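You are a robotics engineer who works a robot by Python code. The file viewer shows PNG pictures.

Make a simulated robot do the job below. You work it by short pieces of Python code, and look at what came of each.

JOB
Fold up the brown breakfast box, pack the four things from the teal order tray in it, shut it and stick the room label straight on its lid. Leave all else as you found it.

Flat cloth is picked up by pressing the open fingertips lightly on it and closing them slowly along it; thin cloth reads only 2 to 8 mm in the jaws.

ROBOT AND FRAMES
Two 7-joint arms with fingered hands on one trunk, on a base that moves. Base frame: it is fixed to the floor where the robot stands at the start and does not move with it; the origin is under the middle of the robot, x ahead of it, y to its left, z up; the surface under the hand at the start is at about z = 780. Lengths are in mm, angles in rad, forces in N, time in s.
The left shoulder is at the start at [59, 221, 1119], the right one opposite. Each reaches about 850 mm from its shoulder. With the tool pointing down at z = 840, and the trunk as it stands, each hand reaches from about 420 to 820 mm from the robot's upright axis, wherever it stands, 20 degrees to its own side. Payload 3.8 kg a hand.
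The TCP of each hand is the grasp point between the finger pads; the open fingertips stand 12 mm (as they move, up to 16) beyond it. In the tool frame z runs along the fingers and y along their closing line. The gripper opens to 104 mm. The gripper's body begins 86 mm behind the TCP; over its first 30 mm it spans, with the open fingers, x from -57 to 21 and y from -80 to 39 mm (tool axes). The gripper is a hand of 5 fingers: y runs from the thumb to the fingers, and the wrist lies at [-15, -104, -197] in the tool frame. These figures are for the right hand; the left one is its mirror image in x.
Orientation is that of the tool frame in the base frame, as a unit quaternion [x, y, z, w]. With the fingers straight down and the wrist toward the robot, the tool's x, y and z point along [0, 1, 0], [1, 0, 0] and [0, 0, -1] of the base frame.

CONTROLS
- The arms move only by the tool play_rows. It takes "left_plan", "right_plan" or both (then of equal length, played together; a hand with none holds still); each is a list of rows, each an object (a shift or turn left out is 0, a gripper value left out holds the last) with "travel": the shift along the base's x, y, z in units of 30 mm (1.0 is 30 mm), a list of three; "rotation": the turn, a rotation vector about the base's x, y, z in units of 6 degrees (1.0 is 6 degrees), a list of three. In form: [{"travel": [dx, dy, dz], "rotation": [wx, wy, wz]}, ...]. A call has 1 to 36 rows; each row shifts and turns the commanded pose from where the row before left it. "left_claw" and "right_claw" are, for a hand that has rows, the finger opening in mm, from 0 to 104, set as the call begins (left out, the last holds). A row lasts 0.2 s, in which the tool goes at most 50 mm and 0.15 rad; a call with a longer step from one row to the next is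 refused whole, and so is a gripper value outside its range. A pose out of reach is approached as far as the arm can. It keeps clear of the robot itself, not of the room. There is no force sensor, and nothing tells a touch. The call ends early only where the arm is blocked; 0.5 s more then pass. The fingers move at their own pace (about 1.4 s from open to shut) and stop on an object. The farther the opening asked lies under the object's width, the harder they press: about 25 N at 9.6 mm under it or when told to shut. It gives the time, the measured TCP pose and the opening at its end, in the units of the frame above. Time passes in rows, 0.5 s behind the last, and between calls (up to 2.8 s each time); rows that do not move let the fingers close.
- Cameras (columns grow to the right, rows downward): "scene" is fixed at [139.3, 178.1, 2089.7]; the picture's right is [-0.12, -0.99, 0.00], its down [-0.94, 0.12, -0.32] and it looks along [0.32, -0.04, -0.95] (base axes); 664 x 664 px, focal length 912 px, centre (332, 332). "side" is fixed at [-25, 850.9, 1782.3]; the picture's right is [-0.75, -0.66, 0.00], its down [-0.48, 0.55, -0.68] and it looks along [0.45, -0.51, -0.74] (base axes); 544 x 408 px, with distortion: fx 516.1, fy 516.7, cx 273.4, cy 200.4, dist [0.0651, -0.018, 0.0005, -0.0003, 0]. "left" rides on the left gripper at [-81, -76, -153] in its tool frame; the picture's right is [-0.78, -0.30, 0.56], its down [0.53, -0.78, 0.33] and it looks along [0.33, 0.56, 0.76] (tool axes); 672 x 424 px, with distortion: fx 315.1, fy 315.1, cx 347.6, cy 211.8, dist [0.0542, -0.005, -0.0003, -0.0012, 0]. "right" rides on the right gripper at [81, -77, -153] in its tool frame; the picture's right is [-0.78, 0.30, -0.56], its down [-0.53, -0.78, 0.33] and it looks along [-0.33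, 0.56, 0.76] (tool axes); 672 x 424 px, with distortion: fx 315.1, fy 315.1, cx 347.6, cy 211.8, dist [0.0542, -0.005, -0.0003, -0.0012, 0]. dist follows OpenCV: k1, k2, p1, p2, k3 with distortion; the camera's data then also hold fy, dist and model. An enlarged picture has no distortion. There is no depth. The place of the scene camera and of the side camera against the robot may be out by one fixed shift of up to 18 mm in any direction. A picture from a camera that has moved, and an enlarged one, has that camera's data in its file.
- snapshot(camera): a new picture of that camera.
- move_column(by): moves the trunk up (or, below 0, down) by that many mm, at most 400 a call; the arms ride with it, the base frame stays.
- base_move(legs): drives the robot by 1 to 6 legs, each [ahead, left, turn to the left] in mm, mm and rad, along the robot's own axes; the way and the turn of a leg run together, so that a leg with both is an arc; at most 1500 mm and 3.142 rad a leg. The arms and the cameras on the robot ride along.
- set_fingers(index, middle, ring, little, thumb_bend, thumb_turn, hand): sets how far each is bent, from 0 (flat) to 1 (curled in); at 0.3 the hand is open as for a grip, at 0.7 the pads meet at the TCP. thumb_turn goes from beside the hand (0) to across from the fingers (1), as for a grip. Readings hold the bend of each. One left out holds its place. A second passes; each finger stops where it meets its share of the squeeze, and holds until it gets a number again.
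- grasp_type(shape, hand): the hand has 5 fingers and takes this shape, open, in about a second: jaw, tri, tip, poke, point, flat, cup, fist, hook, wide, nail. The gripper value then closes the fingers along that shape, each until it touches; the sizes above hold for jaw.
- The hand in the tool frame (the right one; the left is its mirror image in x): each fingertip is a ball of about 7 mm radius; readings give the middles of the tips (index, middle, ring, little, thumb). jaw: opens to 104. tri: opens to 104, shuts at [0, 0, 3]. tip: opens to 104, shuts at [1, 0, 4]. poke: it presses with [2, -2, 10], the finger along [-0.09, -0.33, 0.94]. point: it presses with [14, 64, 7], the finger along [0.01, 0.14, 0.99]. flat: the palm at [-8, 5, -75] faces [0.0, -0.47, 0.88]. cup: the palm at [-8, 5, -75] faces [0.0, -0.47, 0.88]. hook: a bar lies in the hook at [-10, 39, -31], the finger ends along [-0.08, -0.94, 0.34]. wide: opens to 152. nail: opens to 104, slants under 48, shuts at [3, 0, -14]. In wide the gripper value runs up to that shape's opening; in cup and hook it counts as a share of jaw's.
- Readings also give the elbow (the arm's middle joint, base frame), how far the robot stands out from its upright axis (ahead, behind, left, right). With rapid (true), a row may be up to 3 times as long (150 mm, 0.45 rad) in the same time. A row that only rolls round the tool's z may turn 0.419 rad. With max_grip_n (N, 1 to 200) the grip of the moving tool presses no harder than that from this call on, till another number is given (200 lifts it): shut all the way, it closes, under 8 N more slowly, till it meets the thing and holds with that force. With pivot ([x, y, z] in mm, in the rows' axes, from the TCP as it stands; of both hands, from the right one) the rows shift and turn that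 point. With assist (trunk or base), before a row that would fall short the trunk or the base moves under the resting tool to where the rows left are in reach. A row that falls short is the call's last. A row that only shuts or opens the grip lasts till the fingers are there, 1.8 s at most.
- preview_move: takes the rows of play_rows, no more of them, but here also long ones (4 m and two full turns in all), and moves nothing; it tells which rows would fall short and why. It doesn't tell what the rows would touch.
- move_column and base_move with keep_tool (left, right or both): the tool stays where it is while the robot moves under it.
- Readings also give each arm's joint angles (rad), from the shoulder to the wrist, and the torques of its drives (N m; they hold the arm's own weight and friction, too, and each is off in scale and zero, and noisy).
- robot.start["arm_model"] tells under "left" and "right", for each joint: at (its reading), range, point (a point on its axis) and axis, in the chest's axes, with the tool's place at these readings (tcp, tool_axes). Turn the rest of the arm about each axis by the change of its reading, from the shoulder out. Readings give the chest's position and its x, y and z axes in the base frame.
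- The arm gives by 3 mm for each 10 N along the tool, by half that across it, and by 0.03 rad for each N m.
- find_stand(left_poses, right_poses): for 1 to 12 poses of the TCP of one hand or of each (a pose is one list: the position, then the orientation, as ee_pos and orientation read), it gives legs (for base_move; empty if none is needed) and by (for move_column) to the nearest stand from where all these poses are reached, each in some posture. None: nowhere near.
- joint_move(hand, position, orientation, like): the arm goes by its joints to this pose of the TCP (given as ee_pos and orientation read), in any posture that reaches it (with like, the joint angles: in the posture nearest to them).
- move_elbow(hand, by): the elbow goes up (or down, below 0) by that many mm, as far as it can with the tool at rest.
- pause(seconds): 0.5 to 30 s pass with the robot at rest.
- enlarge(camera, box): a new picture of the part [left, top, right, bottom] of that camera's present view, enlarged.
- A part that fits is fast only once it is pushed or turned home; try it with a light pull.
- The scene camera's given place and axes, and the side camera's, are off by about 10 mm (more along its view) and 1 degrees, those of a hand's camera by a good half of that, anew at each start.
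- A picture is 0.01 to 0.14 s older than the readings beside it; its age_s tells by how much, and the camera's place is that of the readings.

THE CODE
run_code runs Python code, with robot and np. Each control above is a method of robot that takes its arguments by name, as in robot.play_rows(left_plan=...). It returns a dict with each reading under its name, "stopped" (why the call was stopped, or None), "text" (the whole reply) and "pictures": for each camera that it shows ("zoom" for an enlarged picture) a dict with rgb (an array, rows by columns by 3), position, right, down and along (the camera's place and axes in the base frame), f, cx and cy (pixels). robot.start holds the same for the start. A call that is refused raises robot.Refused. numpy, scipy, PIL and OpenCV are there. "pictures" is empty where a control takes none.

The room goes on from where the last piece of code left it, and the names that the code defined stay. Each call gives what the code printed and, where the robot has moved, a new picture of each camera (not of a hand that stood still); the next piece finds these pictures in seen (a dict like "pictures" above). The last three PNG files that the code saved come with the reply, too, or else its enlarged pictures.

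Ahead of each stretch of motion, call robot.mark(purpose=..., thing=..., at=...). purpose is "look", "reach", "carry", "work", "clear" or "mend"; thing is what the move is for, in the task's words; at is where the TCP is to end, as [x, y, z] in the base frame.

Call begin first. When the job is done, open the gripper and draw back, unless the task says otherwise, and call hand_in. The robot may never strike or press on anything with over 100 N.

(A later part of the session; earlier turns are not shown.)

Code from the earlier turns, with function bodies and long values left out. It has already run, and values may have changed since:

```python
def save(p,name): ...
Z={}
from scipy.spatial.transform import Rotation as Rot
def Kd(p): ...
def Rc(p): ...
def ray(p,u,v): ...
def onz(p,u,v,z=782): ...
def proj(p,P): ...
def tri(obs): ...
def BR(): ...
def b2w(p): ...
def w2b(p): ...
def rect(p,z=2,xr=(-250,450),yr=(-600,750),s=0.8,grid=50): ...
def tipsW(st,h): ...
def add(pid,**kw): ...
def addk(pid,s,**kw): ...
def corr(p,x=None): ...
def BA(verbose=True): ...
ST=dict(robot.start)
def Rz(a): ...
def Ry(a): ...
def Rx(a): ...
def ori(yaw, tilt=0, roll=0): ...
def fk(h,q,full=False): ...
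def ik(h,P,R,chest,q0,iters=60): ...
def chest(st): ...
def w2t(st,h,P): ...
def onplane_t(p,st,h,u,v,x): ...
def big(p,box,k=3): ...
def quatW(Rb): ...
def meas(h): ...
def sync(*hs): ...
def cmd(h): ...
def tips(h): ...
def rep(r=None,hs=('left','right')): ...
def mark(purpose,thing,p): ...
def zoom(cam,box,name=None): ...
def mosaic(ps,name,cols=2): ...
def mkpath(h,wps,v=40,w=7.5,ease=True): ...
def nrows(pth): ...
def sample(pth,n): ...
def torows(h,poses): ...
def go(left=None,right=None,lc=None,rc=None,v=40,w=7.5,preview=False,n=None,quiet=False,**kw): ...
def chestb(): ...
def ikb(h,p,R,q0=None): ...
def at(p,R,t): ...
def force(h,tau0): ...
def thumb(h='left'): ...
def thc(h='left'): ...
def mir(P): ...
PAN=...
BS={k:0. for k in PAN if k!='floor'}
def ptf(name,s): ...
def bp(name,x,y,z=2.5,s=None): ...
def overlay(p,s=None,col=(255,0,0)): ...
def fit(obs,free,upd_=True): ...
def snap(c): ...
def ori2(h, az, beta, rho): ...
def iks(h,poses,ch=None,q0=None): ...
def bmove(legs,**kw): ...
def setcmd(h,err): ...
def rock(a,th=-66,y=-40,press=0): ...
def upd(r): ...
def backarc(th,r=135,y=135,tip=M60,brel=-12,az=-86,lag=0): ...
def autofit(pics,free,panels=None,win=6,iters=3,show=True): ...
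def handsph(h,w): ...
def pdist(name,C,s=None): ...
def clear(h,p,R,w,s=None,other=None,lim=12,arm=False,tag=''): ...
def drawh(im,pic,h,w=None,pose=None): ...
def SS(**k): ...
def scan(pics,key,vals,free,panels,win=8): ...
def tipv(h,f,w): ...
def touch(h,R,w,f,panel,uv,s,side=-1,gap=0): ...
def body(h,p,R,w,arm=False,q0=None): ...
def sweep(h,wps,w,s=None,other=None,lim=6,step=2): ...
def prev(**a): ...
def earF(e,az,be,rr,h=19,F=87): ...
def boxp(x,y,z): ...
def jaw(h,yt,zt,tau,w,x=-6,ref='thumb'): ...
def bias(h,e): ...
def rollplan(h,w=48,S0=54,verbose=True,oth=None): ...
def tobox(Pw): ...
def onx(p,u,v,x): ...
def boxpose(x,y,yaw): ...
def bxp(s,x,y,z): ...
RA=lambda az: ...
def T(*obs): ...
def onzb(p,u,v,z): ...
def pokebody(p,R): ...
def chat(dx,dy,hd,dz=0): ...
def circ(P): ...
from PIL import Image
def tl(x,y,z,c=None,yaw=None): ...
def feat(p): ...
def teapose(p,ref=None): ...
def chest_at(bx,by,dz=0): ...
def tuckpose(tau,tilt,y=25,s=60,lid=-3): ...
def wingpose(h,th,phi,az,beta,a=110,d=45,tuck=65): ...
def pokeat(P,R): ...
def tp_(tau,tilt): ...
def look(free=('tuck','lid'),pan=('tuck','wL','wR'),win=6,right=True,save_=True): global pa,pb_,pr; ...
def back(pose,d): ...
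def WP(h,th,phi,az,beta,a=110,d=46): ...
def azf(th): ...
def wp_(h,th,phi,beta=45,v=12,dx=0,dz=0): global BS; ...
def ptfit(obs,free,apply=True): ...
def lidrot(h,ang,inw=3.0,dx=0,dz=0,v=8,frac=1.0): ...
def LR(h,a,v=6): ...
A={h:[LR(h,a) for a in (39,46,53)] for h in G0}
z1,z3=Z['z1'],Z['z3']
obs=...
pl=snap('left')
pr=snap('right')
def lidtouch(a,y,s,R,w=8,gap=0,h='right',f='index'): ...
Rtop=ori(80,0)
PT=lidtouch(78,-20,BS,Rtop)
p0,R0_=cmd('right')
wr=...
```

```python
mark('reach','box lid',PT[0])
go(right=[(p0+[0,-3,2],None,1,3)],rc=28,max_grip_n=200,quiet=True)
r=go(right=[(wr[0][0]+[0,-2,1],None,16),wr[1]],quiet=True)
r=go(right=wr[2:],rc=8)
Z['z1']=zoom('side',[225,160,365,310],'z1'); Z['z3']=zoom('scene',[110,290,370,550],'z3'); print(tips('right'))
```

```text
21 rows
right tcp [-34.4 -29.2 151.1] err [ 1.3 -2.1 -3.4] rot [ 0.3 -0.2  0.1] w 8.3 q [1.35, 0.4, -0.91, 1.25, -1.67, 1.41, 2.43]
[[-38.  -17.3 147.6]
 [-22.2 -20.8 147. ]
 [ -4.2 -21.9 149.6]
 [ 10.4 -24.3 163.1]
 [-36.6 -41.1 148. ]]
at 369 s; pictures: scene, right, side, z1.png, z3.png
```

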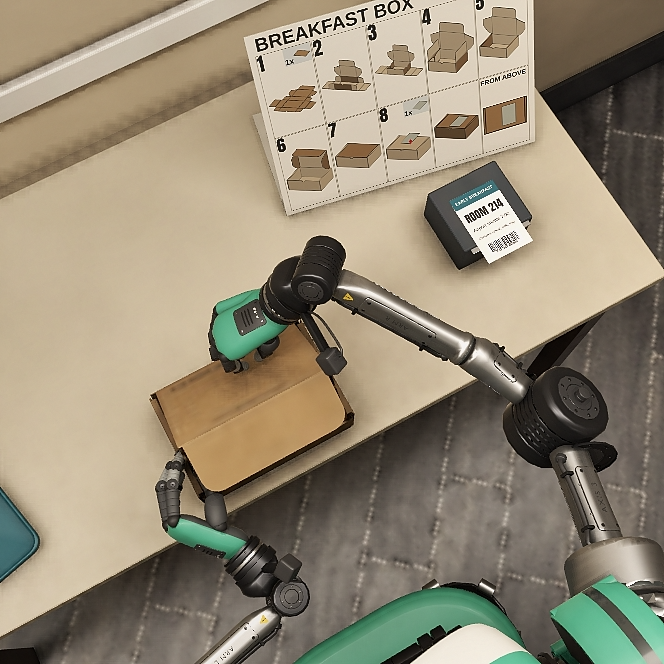

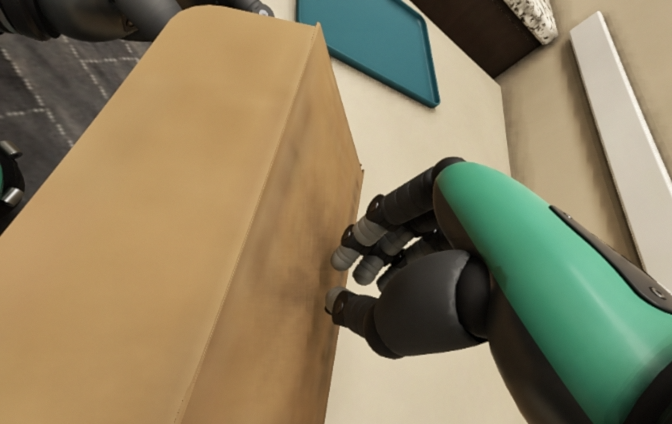

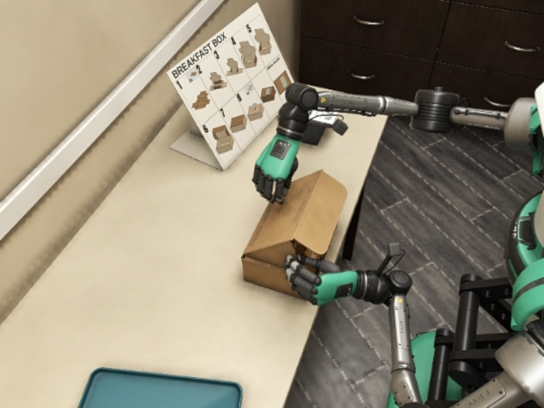

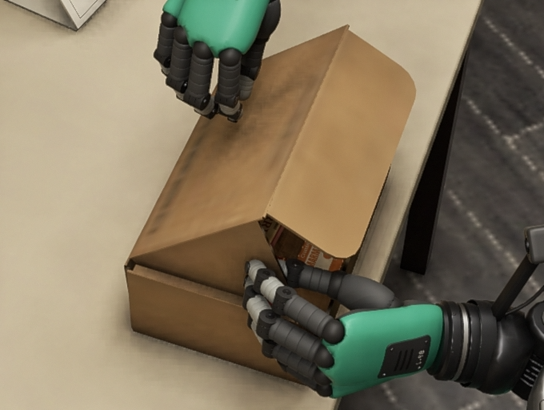

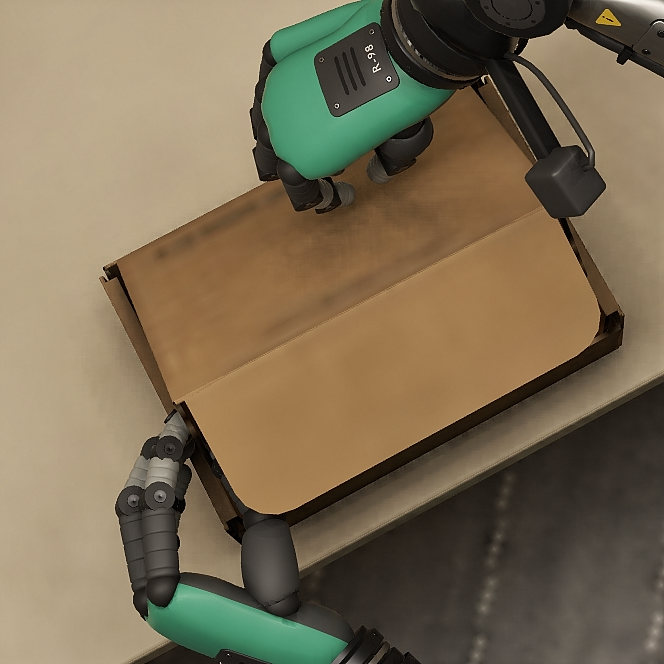

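```python
z1,z3=Z['z1'],Z['z3']; pr=snap('right')
obs=[(z3,105,267,'B',161,117,0),(z3,487,76,'B',161,-117,0),(z3,173,402,'lid',311,108,0),(z3,227,530,'SL',-78,202,0),(z3,624,316,'SR',-78,-202,0),
(z1,132,330,'SL',78,118,0),(z1,125,268,'SL',78,202,0),(z1,265,214,'lid',311,108,0),(z1,348,25,'lid',311,-108,0),(pr,319,23,'lid',311,108,0),(pr,363,169,'B',161,117,0)]
ptfit(obs,['x','y','yaw','lid','B'])
Image.fromarray(overlay(pr)).resize((1344,848)).save('o1.png')
t=tips('right'); print(pdist('lid',t)-7)
```

```text
B 161 117 [-0.   1.8]
   B 161 -117 [-1.1 -0.5]
   lid 311 108 [0.8 0.9]
   SL -78 202 [ 0.  -0.6]
   SR -78 -202 [0.7 0.1]
   SL 78 118 [-1.1 -1.2]
   SL 78 202 [1.4 1.1]
   lid 311 108 [-0.5  1.9]
   lid 311 -108 [ 2.  -1.5]
   lid 311 108 [ 1.8 -0.4]
   B 161 117 [1.3 0.9]
{'x': -74.5, 'y': -2.9, 'yaw': -0.2, 'lid': 46.9, 'B': 89.8}
[ 8.9 19.3 33.5 53.4 10.2]
at 369 s; pictures: o1.png
```

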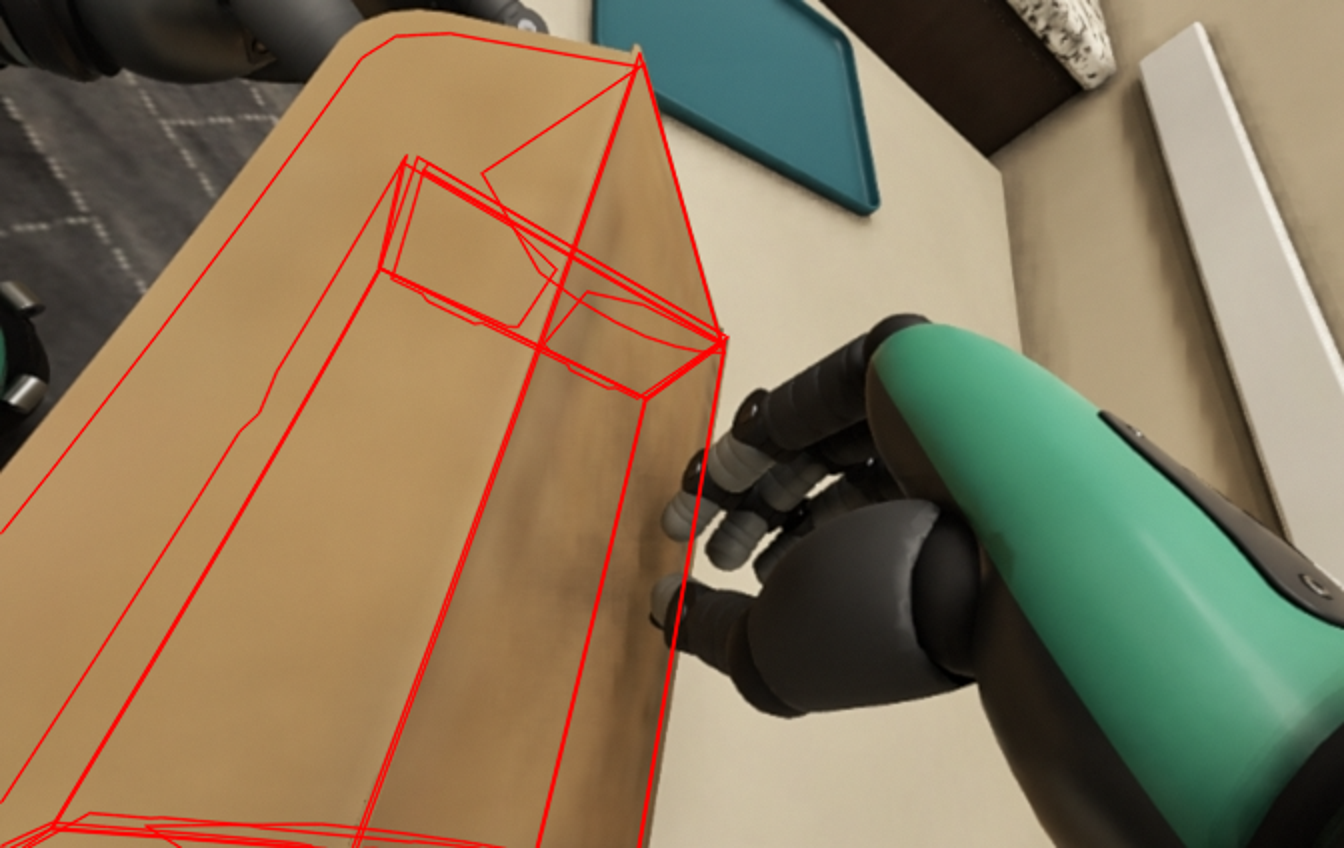

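```python
pl=zoom('left',[330,150,600,424],'z2')
save(pr,'z1.png')
```

```text
at 369 s; pictures: z2.png, z1.png
```

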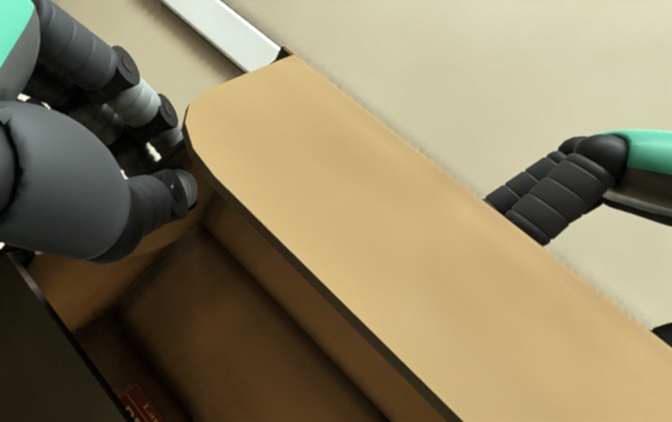

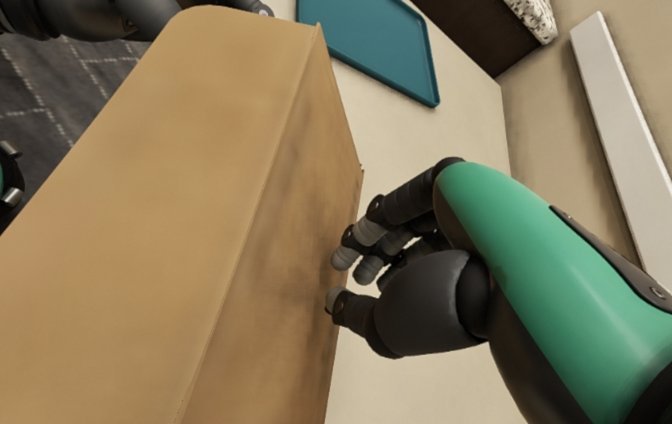

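```python
def linefit(obs):
    # line along box y; returns (x,z) in box frame
    A=[];b=[]
    for p,u,v in obs:
        o,d=ray(corr(p),u,v); o1=tobox(o); d1=tobox(o+d*100)-o1; n=np.array([d1[2],-d1[0]]); n/=np.linalg.norm(n); A.append(n); b.append(n@o1[[0,2]])
    A=np.array(A); x=np.linalg.lstsq(A,np.array(b),rcond=None)[0]; print(x,'res',A@x-b); return x
tipE=linefit([(pr,0,235),(pr,130,72),(pl,300,266),(pl,462,421),(z3,330,497),(z3,540,377),(z1,400,140)])
cre=linefit([(pr,248,234),(pr,290,124),(z3,330,322),(z3,480,245),(z1,305,120),(pl,400,135),(pl,600,290)])
hin=linefit([(pr,345,290),(pr,335,360),(z3,200,217),(z1,165,186)])
fw=linefit([(pl,60,312),(pl,130,415),(z3,400,458),(z3,560,370)])
print('lid',np.linalg.norm(cre-hin),np.degrees(np.arctan2(-(cre-hin)[0],(cre-hin)[1])),'tuck',np.linalg.norm(tipE-cre),np.degrees(np.arctan2(-(tipE-cre)[0],(tipE-cre)[1])))
print(tobox(b2w(np.array([bp('lid',161,0,0),bp('lid',310,0,0),bp('tuck',385,0,0),bp('F',-160,50,0)]))))
```

```text
[-98.6 147.2] res [-1.2 -1.7 -1.1 -0.2 -1.1  2.3  1.9]
[-28.6 184.5] res [-0.6  0.8 -0.3 -1.1  1.2 -0.3  0.3]
[82.7 82.1] res [-0.6  0.6  0.1 -0.1]
[-88.   87.6] res [ 0.4 -0.4 -0.5  0.5]
lid 151.19635015555698 47.354754512788865 tuck 79.39776511539024 118.05210987585468
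[[ 79.3  -0.   85.6]
 [-29.2  -0.  187.7]
 [-95.6   0.  148.4]
 [-83.8  50.   83.3]]
at 369 s; pictures: none, as the robot has not moved
```

```python
PAN['tuck']=PAN['tuck'][:3]+([[309,-102],[369,-102],[383,-96],[388,-83],[388,83],[383,96],[369,102],[309,102]],)
BS.update(tuck=71.5,B=89,lid=47.8)
p0,_=cmd('right'); nrm=ptf('lid',BS)[0]@[0,0,-1.]; print(nrm)
mark('work','box lid',p0-nrm*9)
tq0=np.array(ST['right_joint torques'])
r=go(right=[(p0-nrm*9.5,None,3)])
t=tips('right'); print(t[[0,4]],pdist('lid',t)-7, np.array(ST['right_joint torques'])-tq0)
Z['z1']=zoom('right',[280,220,400,340],'z1'); Z['z2']=zoom('side',[255,175,305,220],'z2')
```

```text
[ 0.7 -0.   0.7]
5 rows
right tcp [-40.3 -28.6 147.2] err [ 1.9 -1.6 -0.4] rot [ 0.4 -0.3  0.1] w 8.3 q [1.33, 0.42, -0.91, 1.3, -1.67, 1.4, 2.44]
[[-43.9 -16.7 143.8]
 [-42.5 -40.5 144.1]] [ 1.3 11.7 26.  45.8  2.6] [-3.8  0.3 -1.3 -0.2  0.   0.5  0. ]
at 370 s; pictures: scene, right, side, z1.png, z2.png
```

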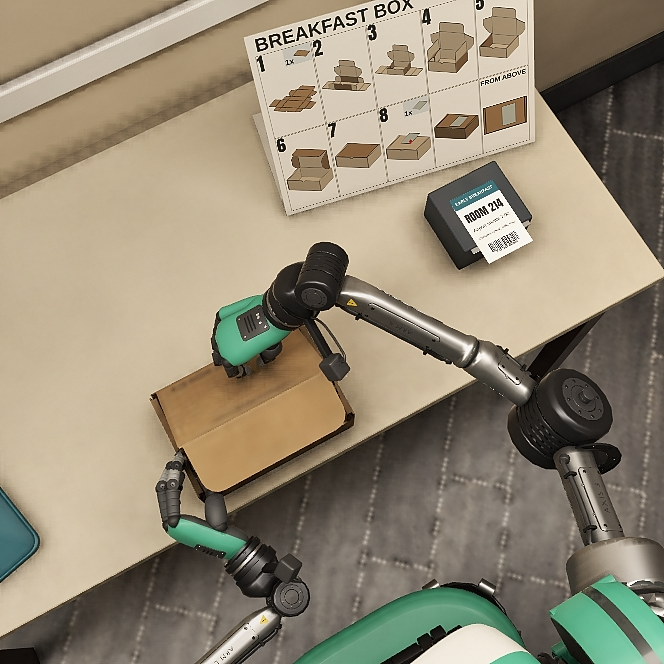

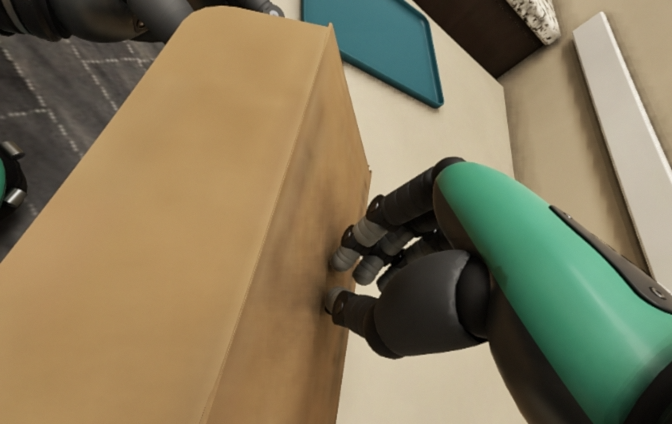

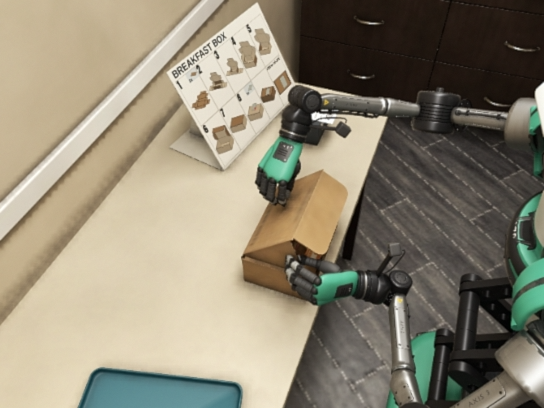

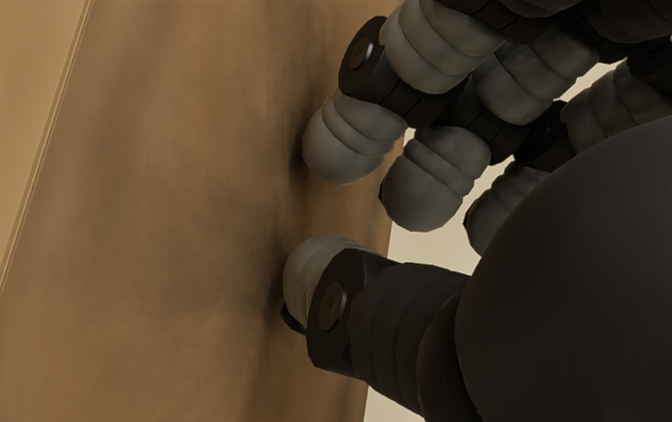

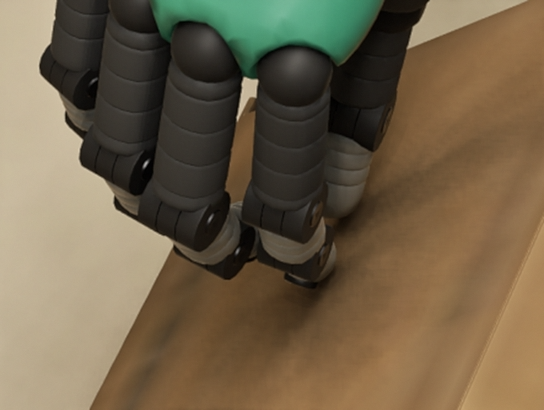

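```python
Rpush=ori(-12,50)
def tuckpush(s,b=52,y=-5,gap=0,R=None):
    R=Rpush if R is None else R
    Rp,t=ptf('tuck',s); n=Rp@[0,0,-1.]; P=Rp@[309+b,y,0]+t; p=at(P+n*7,R,[0,0,3.3]); N,C,r_=handsph('left',0)
    for k in range(3):
        d=((C@R.T+p-P)@n-r_)[[i for i,a in enumerate(N) if a.endswith('tip') or a.endswith('0')]].min(); p=p-n*d
    return p+n*gap,R
for tau,lid in [(71.5,47.8),(90,49),(103,51),(103,60),(103,65)]:
    s=SS(tuck=tau,lid=lid); q=tuckpush(s); Rr=Rot.from_rotvec(np.radians(lid-BS['lid'])*np.array([0,-1,0.])).as_matrix(); H_=bp('lid',161,0,1.5)
    clear('left',*q,0,s,body('right',H_+Rr@(meas('right')[0]-H_),meas('right')[1],8,True),tag=f'{tau} {lid} tip {tobox(b2w(bp("tuck",388,0,0,s)))}')
pl0,Rl0=cmd('left'); Q0=tuckpush(BS,gap=14)
wl=[(pl0+Rl0@[0,0,-72]+[0,0,1],None,16),(pl0+[-110,25,25],ori2('left',-25,12,62)),((-215,55,195),ori(-16,56)),(Q0[0]+[-12,6,18],Rpush,25),Q0+(12,)]
sweep('left',wl,26,None,body('right',*meas('right'),8,True),lim=15)
print(prev(left=wl+[tuckpush(SS(tuck=103,lid=65))]))
```

```text
71.5 47.8 tip [-98.7   0.  149.7] left [-156.4   -7.   172.8] ['tuck:thumbtip -0']
90 49 tip [-84.5  -0.  125.8] left [-150.    -7.   153.9] ['tuck:middletip 0']
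103 51 tip [-71.1  -0.  109.9] left [-145.7   -7.1  141.1] ['tuck:middletip -0']
103 60 tip [-73.3   0.   86. ] left [-153.8   -7.   117.7] ['tuck:ringtip 0']
103 65 tip [-72.8  -0.   72.7] left [-156.8   -7.   104.2] ['F:thumbtip 8', 'lid:middle1 10', 'tuck:middle1 -0']
sweep left 21 {'wL': (-1, 'thumb0', 0), 'tuck': (9, 'thumbtip', 20)}
left hand would fall short: row 12, 13, 14, 15, 16 (row 12: joint 4 at its end (1 is at the shoulder); short by 11.0 mm and 0.122 rad; another posture of the arm reaches the last pose; with assist the robot looks for a place from which the rows are in reach)
False
at 370 s; pictures: scene, side
```

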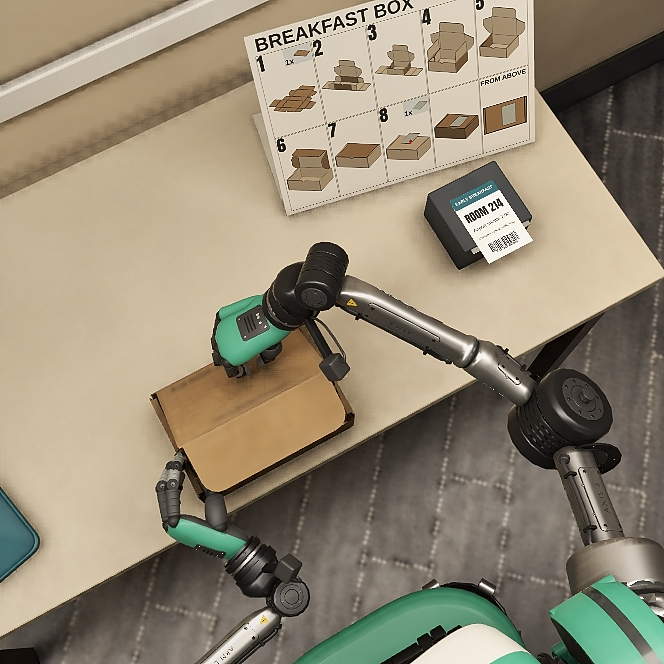

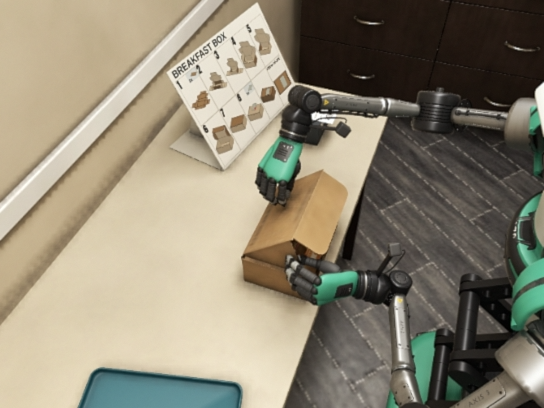

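```python
Rpush=ori(-4,62)
for tau,lid in [(71.5,47.8),(90,49),(103,51),(103,60),(103,65)]:
    s=SS(tuck=tau,lid=lid); q=tuckpush(s); Rr=Rot.from_rotvec(np.radians(lid-BS['lid'])*np.array([0,-1,0.])).as_matrix(); H_=bp('lid',161,0,1.5)
    clear('left',*q,0,s,body('right',H_+Rr@(meas('right')[0]-H_),meas('right')[1],8,True),tag=f'{tau} {lid}')
Q0=tuckpush(BS,gap=12)
wl=[(pl0+Rl0@[0,0,-72]+[0,0,1],None,16),((-205,125,135),ori2('left',-18,0,55)),((-212,40,165),ori2('left',-8,14,20)),((-195,0,190),ori(-4,66),25),Q0+(12,)]
sweep('left',wl,26,None,body('right',*meas('right'),8,True),lim=15)
print(prev(left=wl+[tuckpush(SS(tuck=103,lid=65))]))
```

```text
71.5 47.8 left [-157.5   -7.3  173.4] ['tuck:thumbtip -0']
90 49 left [-150.    -7.4  152.9] ['tuck:thumbtip 0']
103 51 left [-143.7   -7.4  139.3] ['tuck:middletip 0']
103 60 left [-151.3   -7.4  116.2] ['tuck:middletip 0']
103 65 left [-153.9   -7.4  102.8] ['F:thumbtip 6', 'tuck:middletip -0']
sweep left 19 {'wL': (-1, 'thumb0', 0), 'tuck': (5, 'thumbtip', 18)}
every row is in reach
True
at 370 s; pictures: scene, side
```

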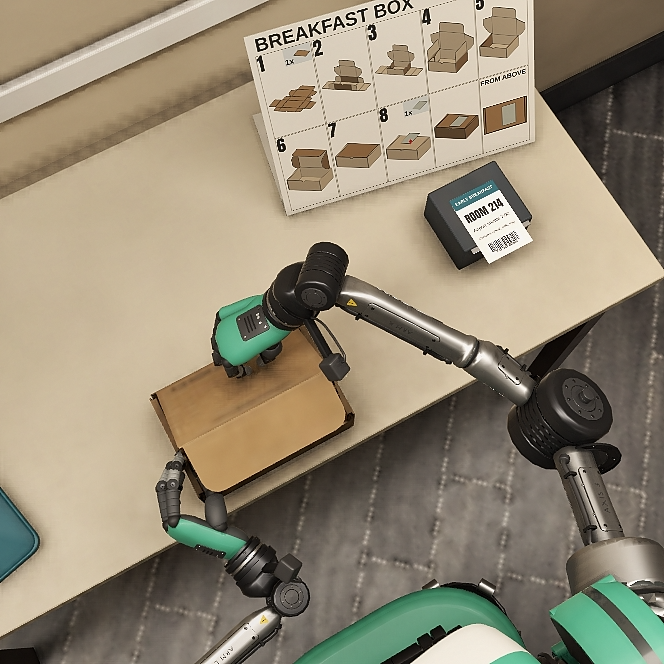

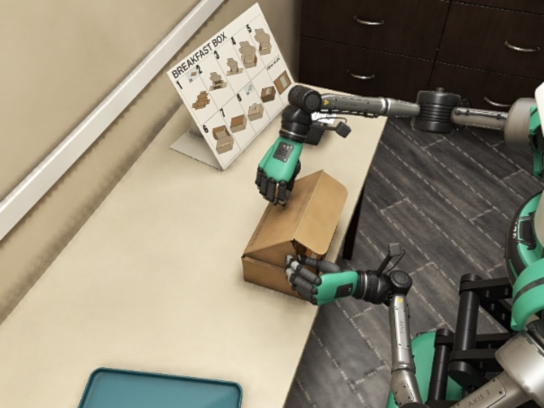

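```python
mark('reach','box tuck flap',Q0[0])
r=go(left=[(pl0+[0,0,1],None,1,3)],lc=28,max_grip_n=200)
Z['z1']=zoom('side',[225,160,365,310],'z1'); Z['z3']=zoom('scene',[110,290,370,550],'z3'); rep(None,['right'])
```

```text
4 rows
left tcp [-107.6  109.2  123.7] err [-0.6 -0.8 -1.6] rot [-0.2 -0.1  0.1] w 29.8 q [0.72, 0.64, -1.37, 1.96, -1.06, -1.62, 2.97]
right tcp [-40.4 -29.9 147.5] err [ 1.9 -2.8 -0.1] rot [ 0.4 -0.2  0.1] w 7.4 q [1.31, 0.41, -0.88, 1.3, -1.69, 1.41, 2.44]
at 372 s; pictures: scene, left, side, z1.png, z3.png
```

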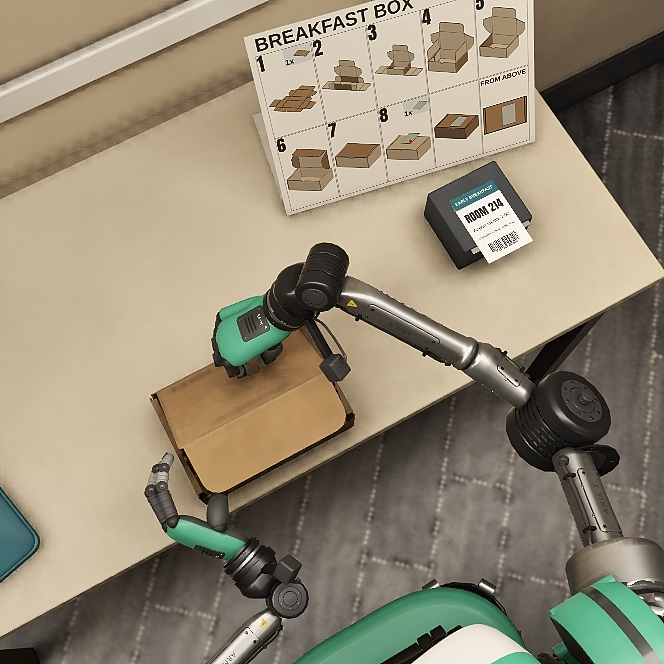

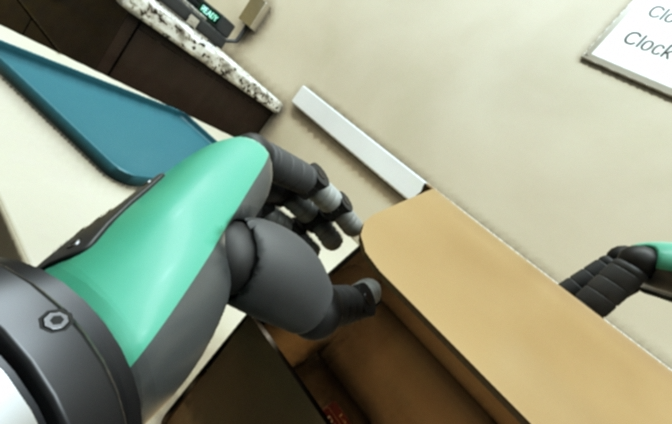

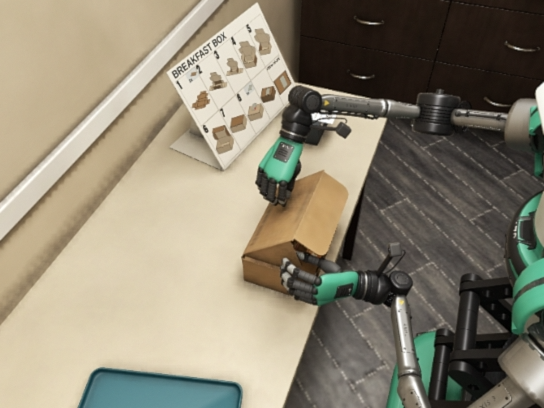

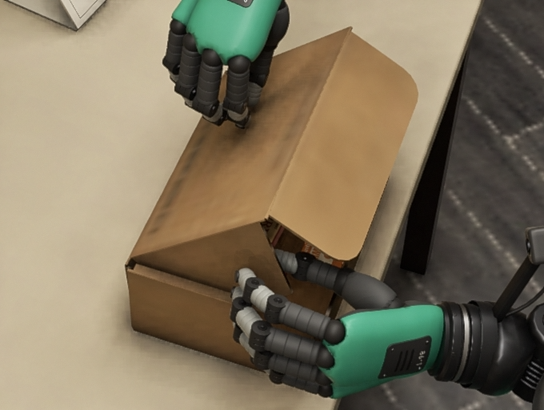

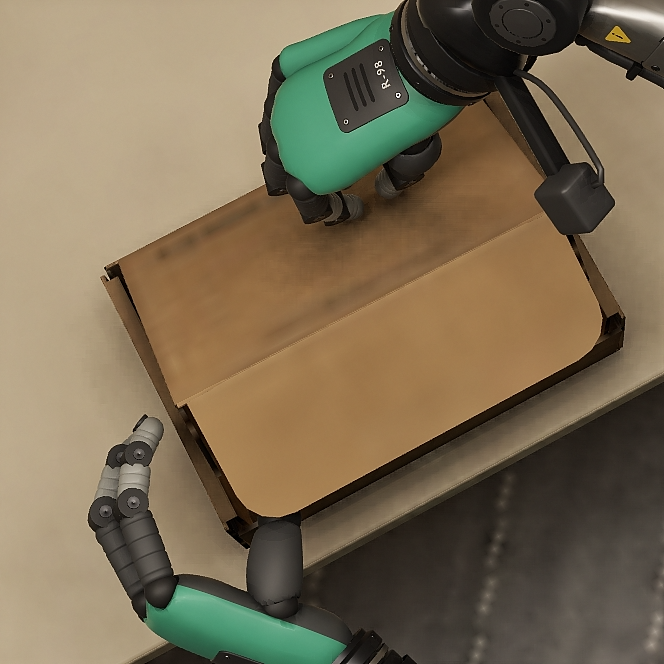

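```python
BS['lid']=48.5; BS['y']=-3.5
Q0=tuckpush(BS,gap=10)
go(left=[wl[0]],quiet=True)
r=go(left=wl[1:4]+[Q0+(12,)],lc=2)
Z['z1']=zoom('side',[225,160,365,310],'z1'); Z['z3']=zoom('scene',[110,290,370,550],'z3'); print(pdist('tuck',tips('left'))-7)
```

```text
14 rows
left tcp [-163.6   -8.3  178.5] err [-0.3 -0.4 -1.6] rot [-0.5  0.2  0. ] w 0.2 q [0.74, 0.5, -1.34, 2.26, -1.0, -1.42, 1.33]
[16.3 13.  15.7 26.3 16.6]
at 377 s; pictures: scene, left, side, z1.png, z3.png
```

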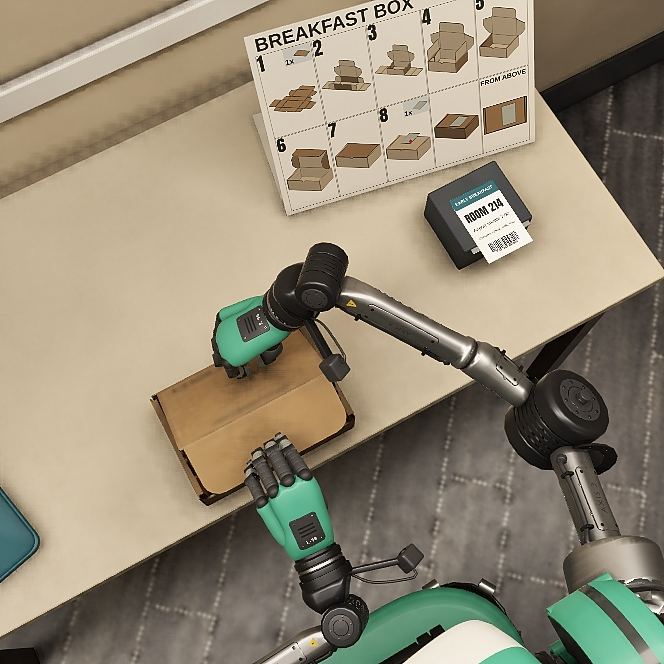

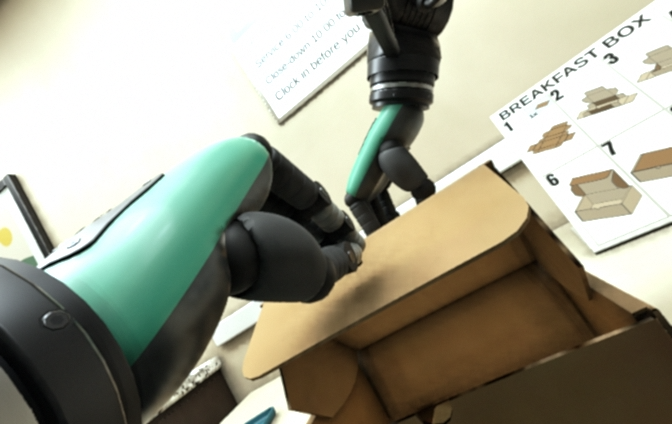

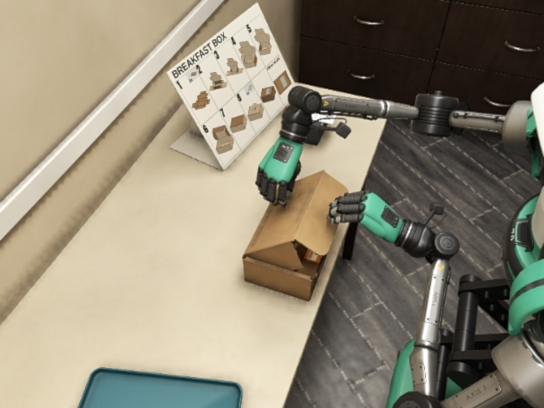

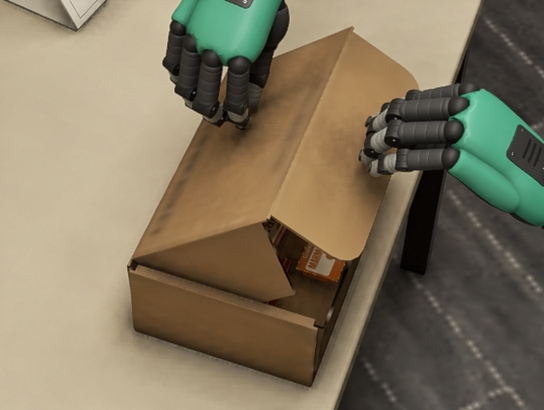

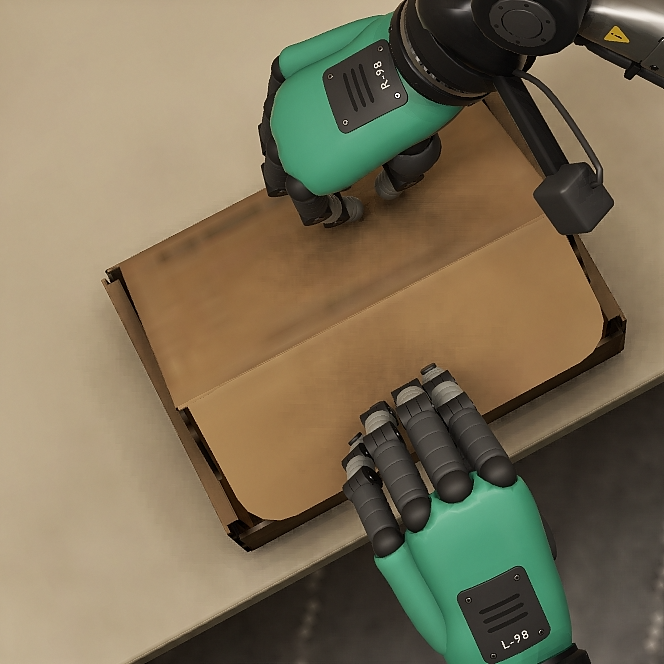

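```python
z1,z3=Z['z1'],Z['z3']
obs=[(z3,107,271,'B',161,117,0),(z3,175,407,'lid',311,108,0),(z3,229,534,'SL',-78,202,0),(z3,625,319,'SR',-78,-202,0),
(z1,134,330,'SL',78,118,0),(z1,128,268,'SL',78,202,0),(z1,268,217,'lid',311,108,0),(z1,353,27,'lid',311,-108,0),(z1,311,386,'SL',-78,118,0),(z1,321,327,'SL',-78,202,0)]
ptfit(obs,['x','y','yaw','lid'])
TL=(tips('left')-meas('left')[0])@meas('left')[1]; print(TL)
def tuckpush(s,b=52,y=-8,gap=0):
    R=Rpush; Rp,t=ptf('tuck',s); n=Rp@[0,0,-1.]; P=Rp@[309+b,y,0]+t; p=at(P+n*7,R,TL[[1,4]].mean(0)*[0,1,1])
    d=((TL@R.T+p-P)@n-7.3).min(); return p-n*d+n*gap,R
H0=bp('lid',161,0,1.5); L0=BS['lid']; PR0=cmd('right')[0]
def rpos(lid): return H0+Rot.from_rotvec(np.radians(lid-L0)*(Rz(BS['yaw'])@[0,-1,0.])).as_matrix()@(PR0-H0)
seq=[(72,L0),(80,L0+0.7),(88,L0+1.4),(96,L0+2),(104,L0+3)]
mark('work','box tuck flap',tuckpush(SS(tuck=104,lid=L0+3))[0])
r=go(left=[tuckpush(SS(tuck=t,lid=l))+(6,2) for t,l in seq],right=[(rpos(l),None,6,2) for t,l in seq])
Z['z1']=zoom('side',[225,160,365,310],'z1'); Z['z3']=zoom('scene',[110,290,370,550],'z3')
```

```text
B 161 117 [-0.4  0.4]
   lid 311 108 [1.2 0.4]
   SL -78 202 [ 0.3 -0.8]
   SR -78 -202 [1.5 0.1]
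   SL 78 118 [-0.6 -0.7]
   SL 78 202 [1.3 1.5]
   lid 311 108 [-0.5  0.9]
   lid 311 -108 [-0.1 -2. ]
   SL -78 118 [-0.1  0.5]
   SL -78 202 [-3.   1.3]
{'x': -76.8, 'y': -3.2, 'yaw': -0.2, 'lid': 48.4}
[[ -3.1   9.5   4.8]
 [ 11.3   1.7   3. ]
 [ 28.6   3.9   0.4]
 [ 41.8   5.1 -12. ]
 [  0.1   2.7  -0.1]]
12 rows
left tcp [-147.6  -13.8  135.1] err [-0.5 -3.  -1. ] rot [-0.7 -0.   0. ] w 0.2 q [0.71, 0.49, -1.36, 2.12, -1.07, -1.36, 1.46]
right tcp [-45.6 -30.4 144.3] err [-0.1 -3.3 -0.8] rot [ 0.2 -0.2  0.1] w 8.0 q [1.31, 0.42, -0.88, 1.33, -1.69, 1.42, 2.46]
at 380 s; pictures: scene, right, left, side, z1.png, z3.png
```

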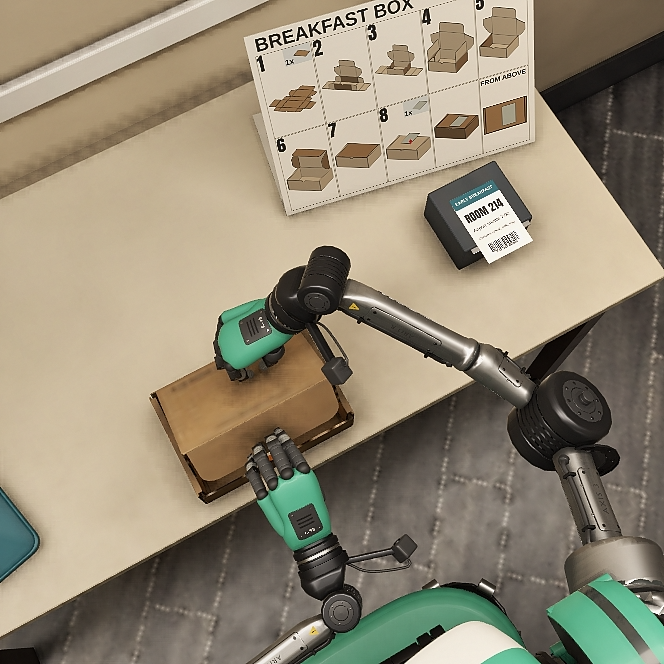

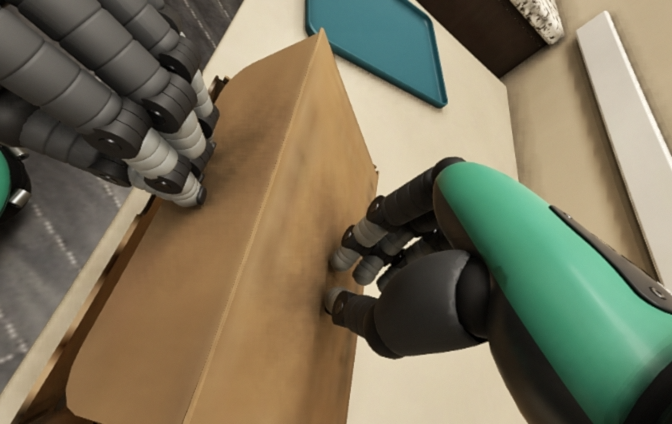

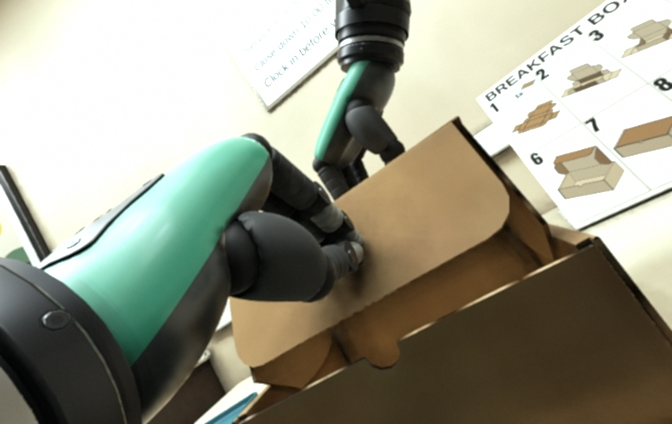

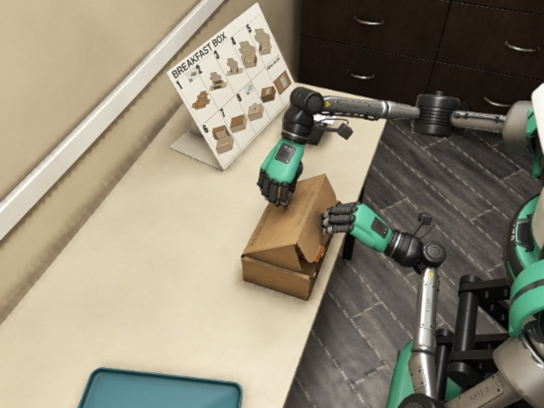

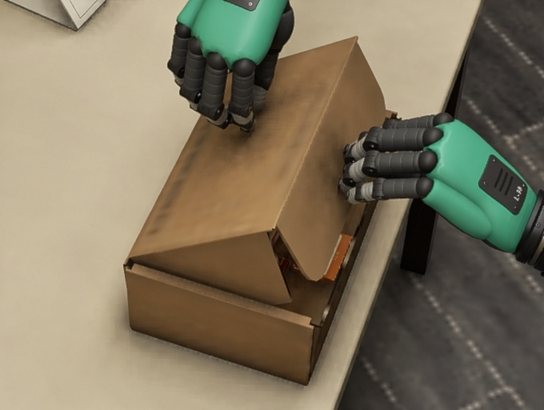

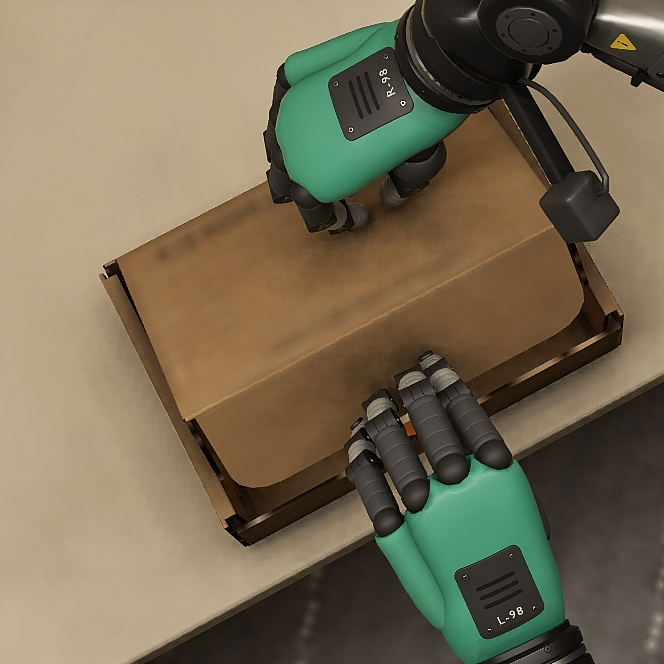

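```python
z1,z3=Z['z1'],Z['z3']; pl=snap('left'); pr=snap('right')
obs=[(z3,104,264,'B',161,117,0),(z3,183,421,'lid',311,108,0),(z3,226,528,'SL',-78,202,0),(z3,622,313,'SR',-78,-202,0),
(z1,130,329,'SL',78,118,0),(z1,125,267,'SL',78,202,0),(z1,272,229,'lid',311,108,0),(z1,357,37,'lid',311,-108,0),(z1,307,384,'SL',-78,118,0)]
ptfit(obs,['x','y','yaw','lid'])
tipE=linefit([(pl,380,296),(pl,480,241),(z3,300,475),(z3,540,346),(z1,334,250),(pr,130,258),(pr,90,335)])
cre=linefit([(z3,330,344),(z3,480,266),(z1,315,130),(pr,255,230),(pr,290,127)])
fw=linefit([(pl,450,316),(pl,550,263),(pl,300,396),(z3,300,494),(z3,540,370),(pr,100,290),(z1,340,282)])
H=tobox(b2w(bp('lid',161,0,1.5)))[[0,2]]
print('r tip',np.linalg.norm(tipE-H),'ang',np.degrees(np.arctan2(-(tipE-H)[0],(tipE-H)[1])),'r wall',np.linalg.norm(fw-H),'tuck dir',np.degrees(np.arctan2(-(tipE-cre)[0],(tipE-cre)[1])))
```

```text
B 161 117 [-0.7  1. ]
   lid 311 108 [ 0.8 -0.2]
   SL -78 202 [-0.2 -1. ]
   SR -78 -202 [1.  0.2]
   SL 78 118 [-1.  -0.8]
   SL 78 202 [-0.1  1.4]
   lid 311 108 [0.7 0.1]
   lid 311 -108 [ 0.4 -1.4]
   SL -78 118 [-0.7  1.2]
{'x': -72.9, 'y': -2.9, 'yaw': -0.2, 'lid': 53.5}
[-75.8 106.9] res [ 0.1  0.  -0.8 -0.4  0.7 -0.4  0.9]
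[-31.7 145.8] res [ 0.3 -0.1  0.5 -0.3 -0.4]
[-82.9  82.4] res [ 0.1  1.8 -1.8  1.9 -0.2  0.6 -2.2]
r tip 156.8825758564941 ang 81.7936737797722 r wall 162.3222028505637 tuck dir 131.41340064617995
at 380 s; pictures: none, as the robot has not moved
```

```python
H0=bp('lid',161,0,1.5); AX=Rz(BS['yaw'])@[0,-1,0.]; PL0=cmd('left')[0]; PR0=cmd('right')[0]
def arc(P,a): return H0+Rot.from_rotvec(np.radians(a)*AX).as_matrix()@(P-H0)
rad=(PL0-H0)*[1,0,1]; rad/=np.linalg.norm(rad)
mark('work','box lid',arc(PR0,13))
r=go(left=[(arc(PL0-rad*k,a),None,6,1.5) for a,k in ((2,2.5),(6,3.5),(10,3.5),(13,3.5))],right=[(arc(PR0,a),None,6,1.5) for a in (2,6,10,13)])
Z['z1']=zoom('side',[225,160,365,310],'z1'); Z['z3']=zoom('scene',[110,290,370,550],'z3')
```

```text
8 rows
left tcp [-151.6  -12.6   98. ] err [-0.2 -1.8 -1.8] rot [-0.6  0.1 -0.2] w 0.2 q [0.68, 0.5, -1.41, 2.05, -1.13, -1.35, 1.56]
right tcp [-57.1 -28.1 131.4] err [ 0.7 -1.  -0.5] rot [ 0.2 -0.2  0.1] w 6.9 q [1.27, 0.45, -0.88, 1.39, -1.7, 1.4, 2.49]
at 382 s; pictures: scene, right, left, side, z1.png, z3.png
```

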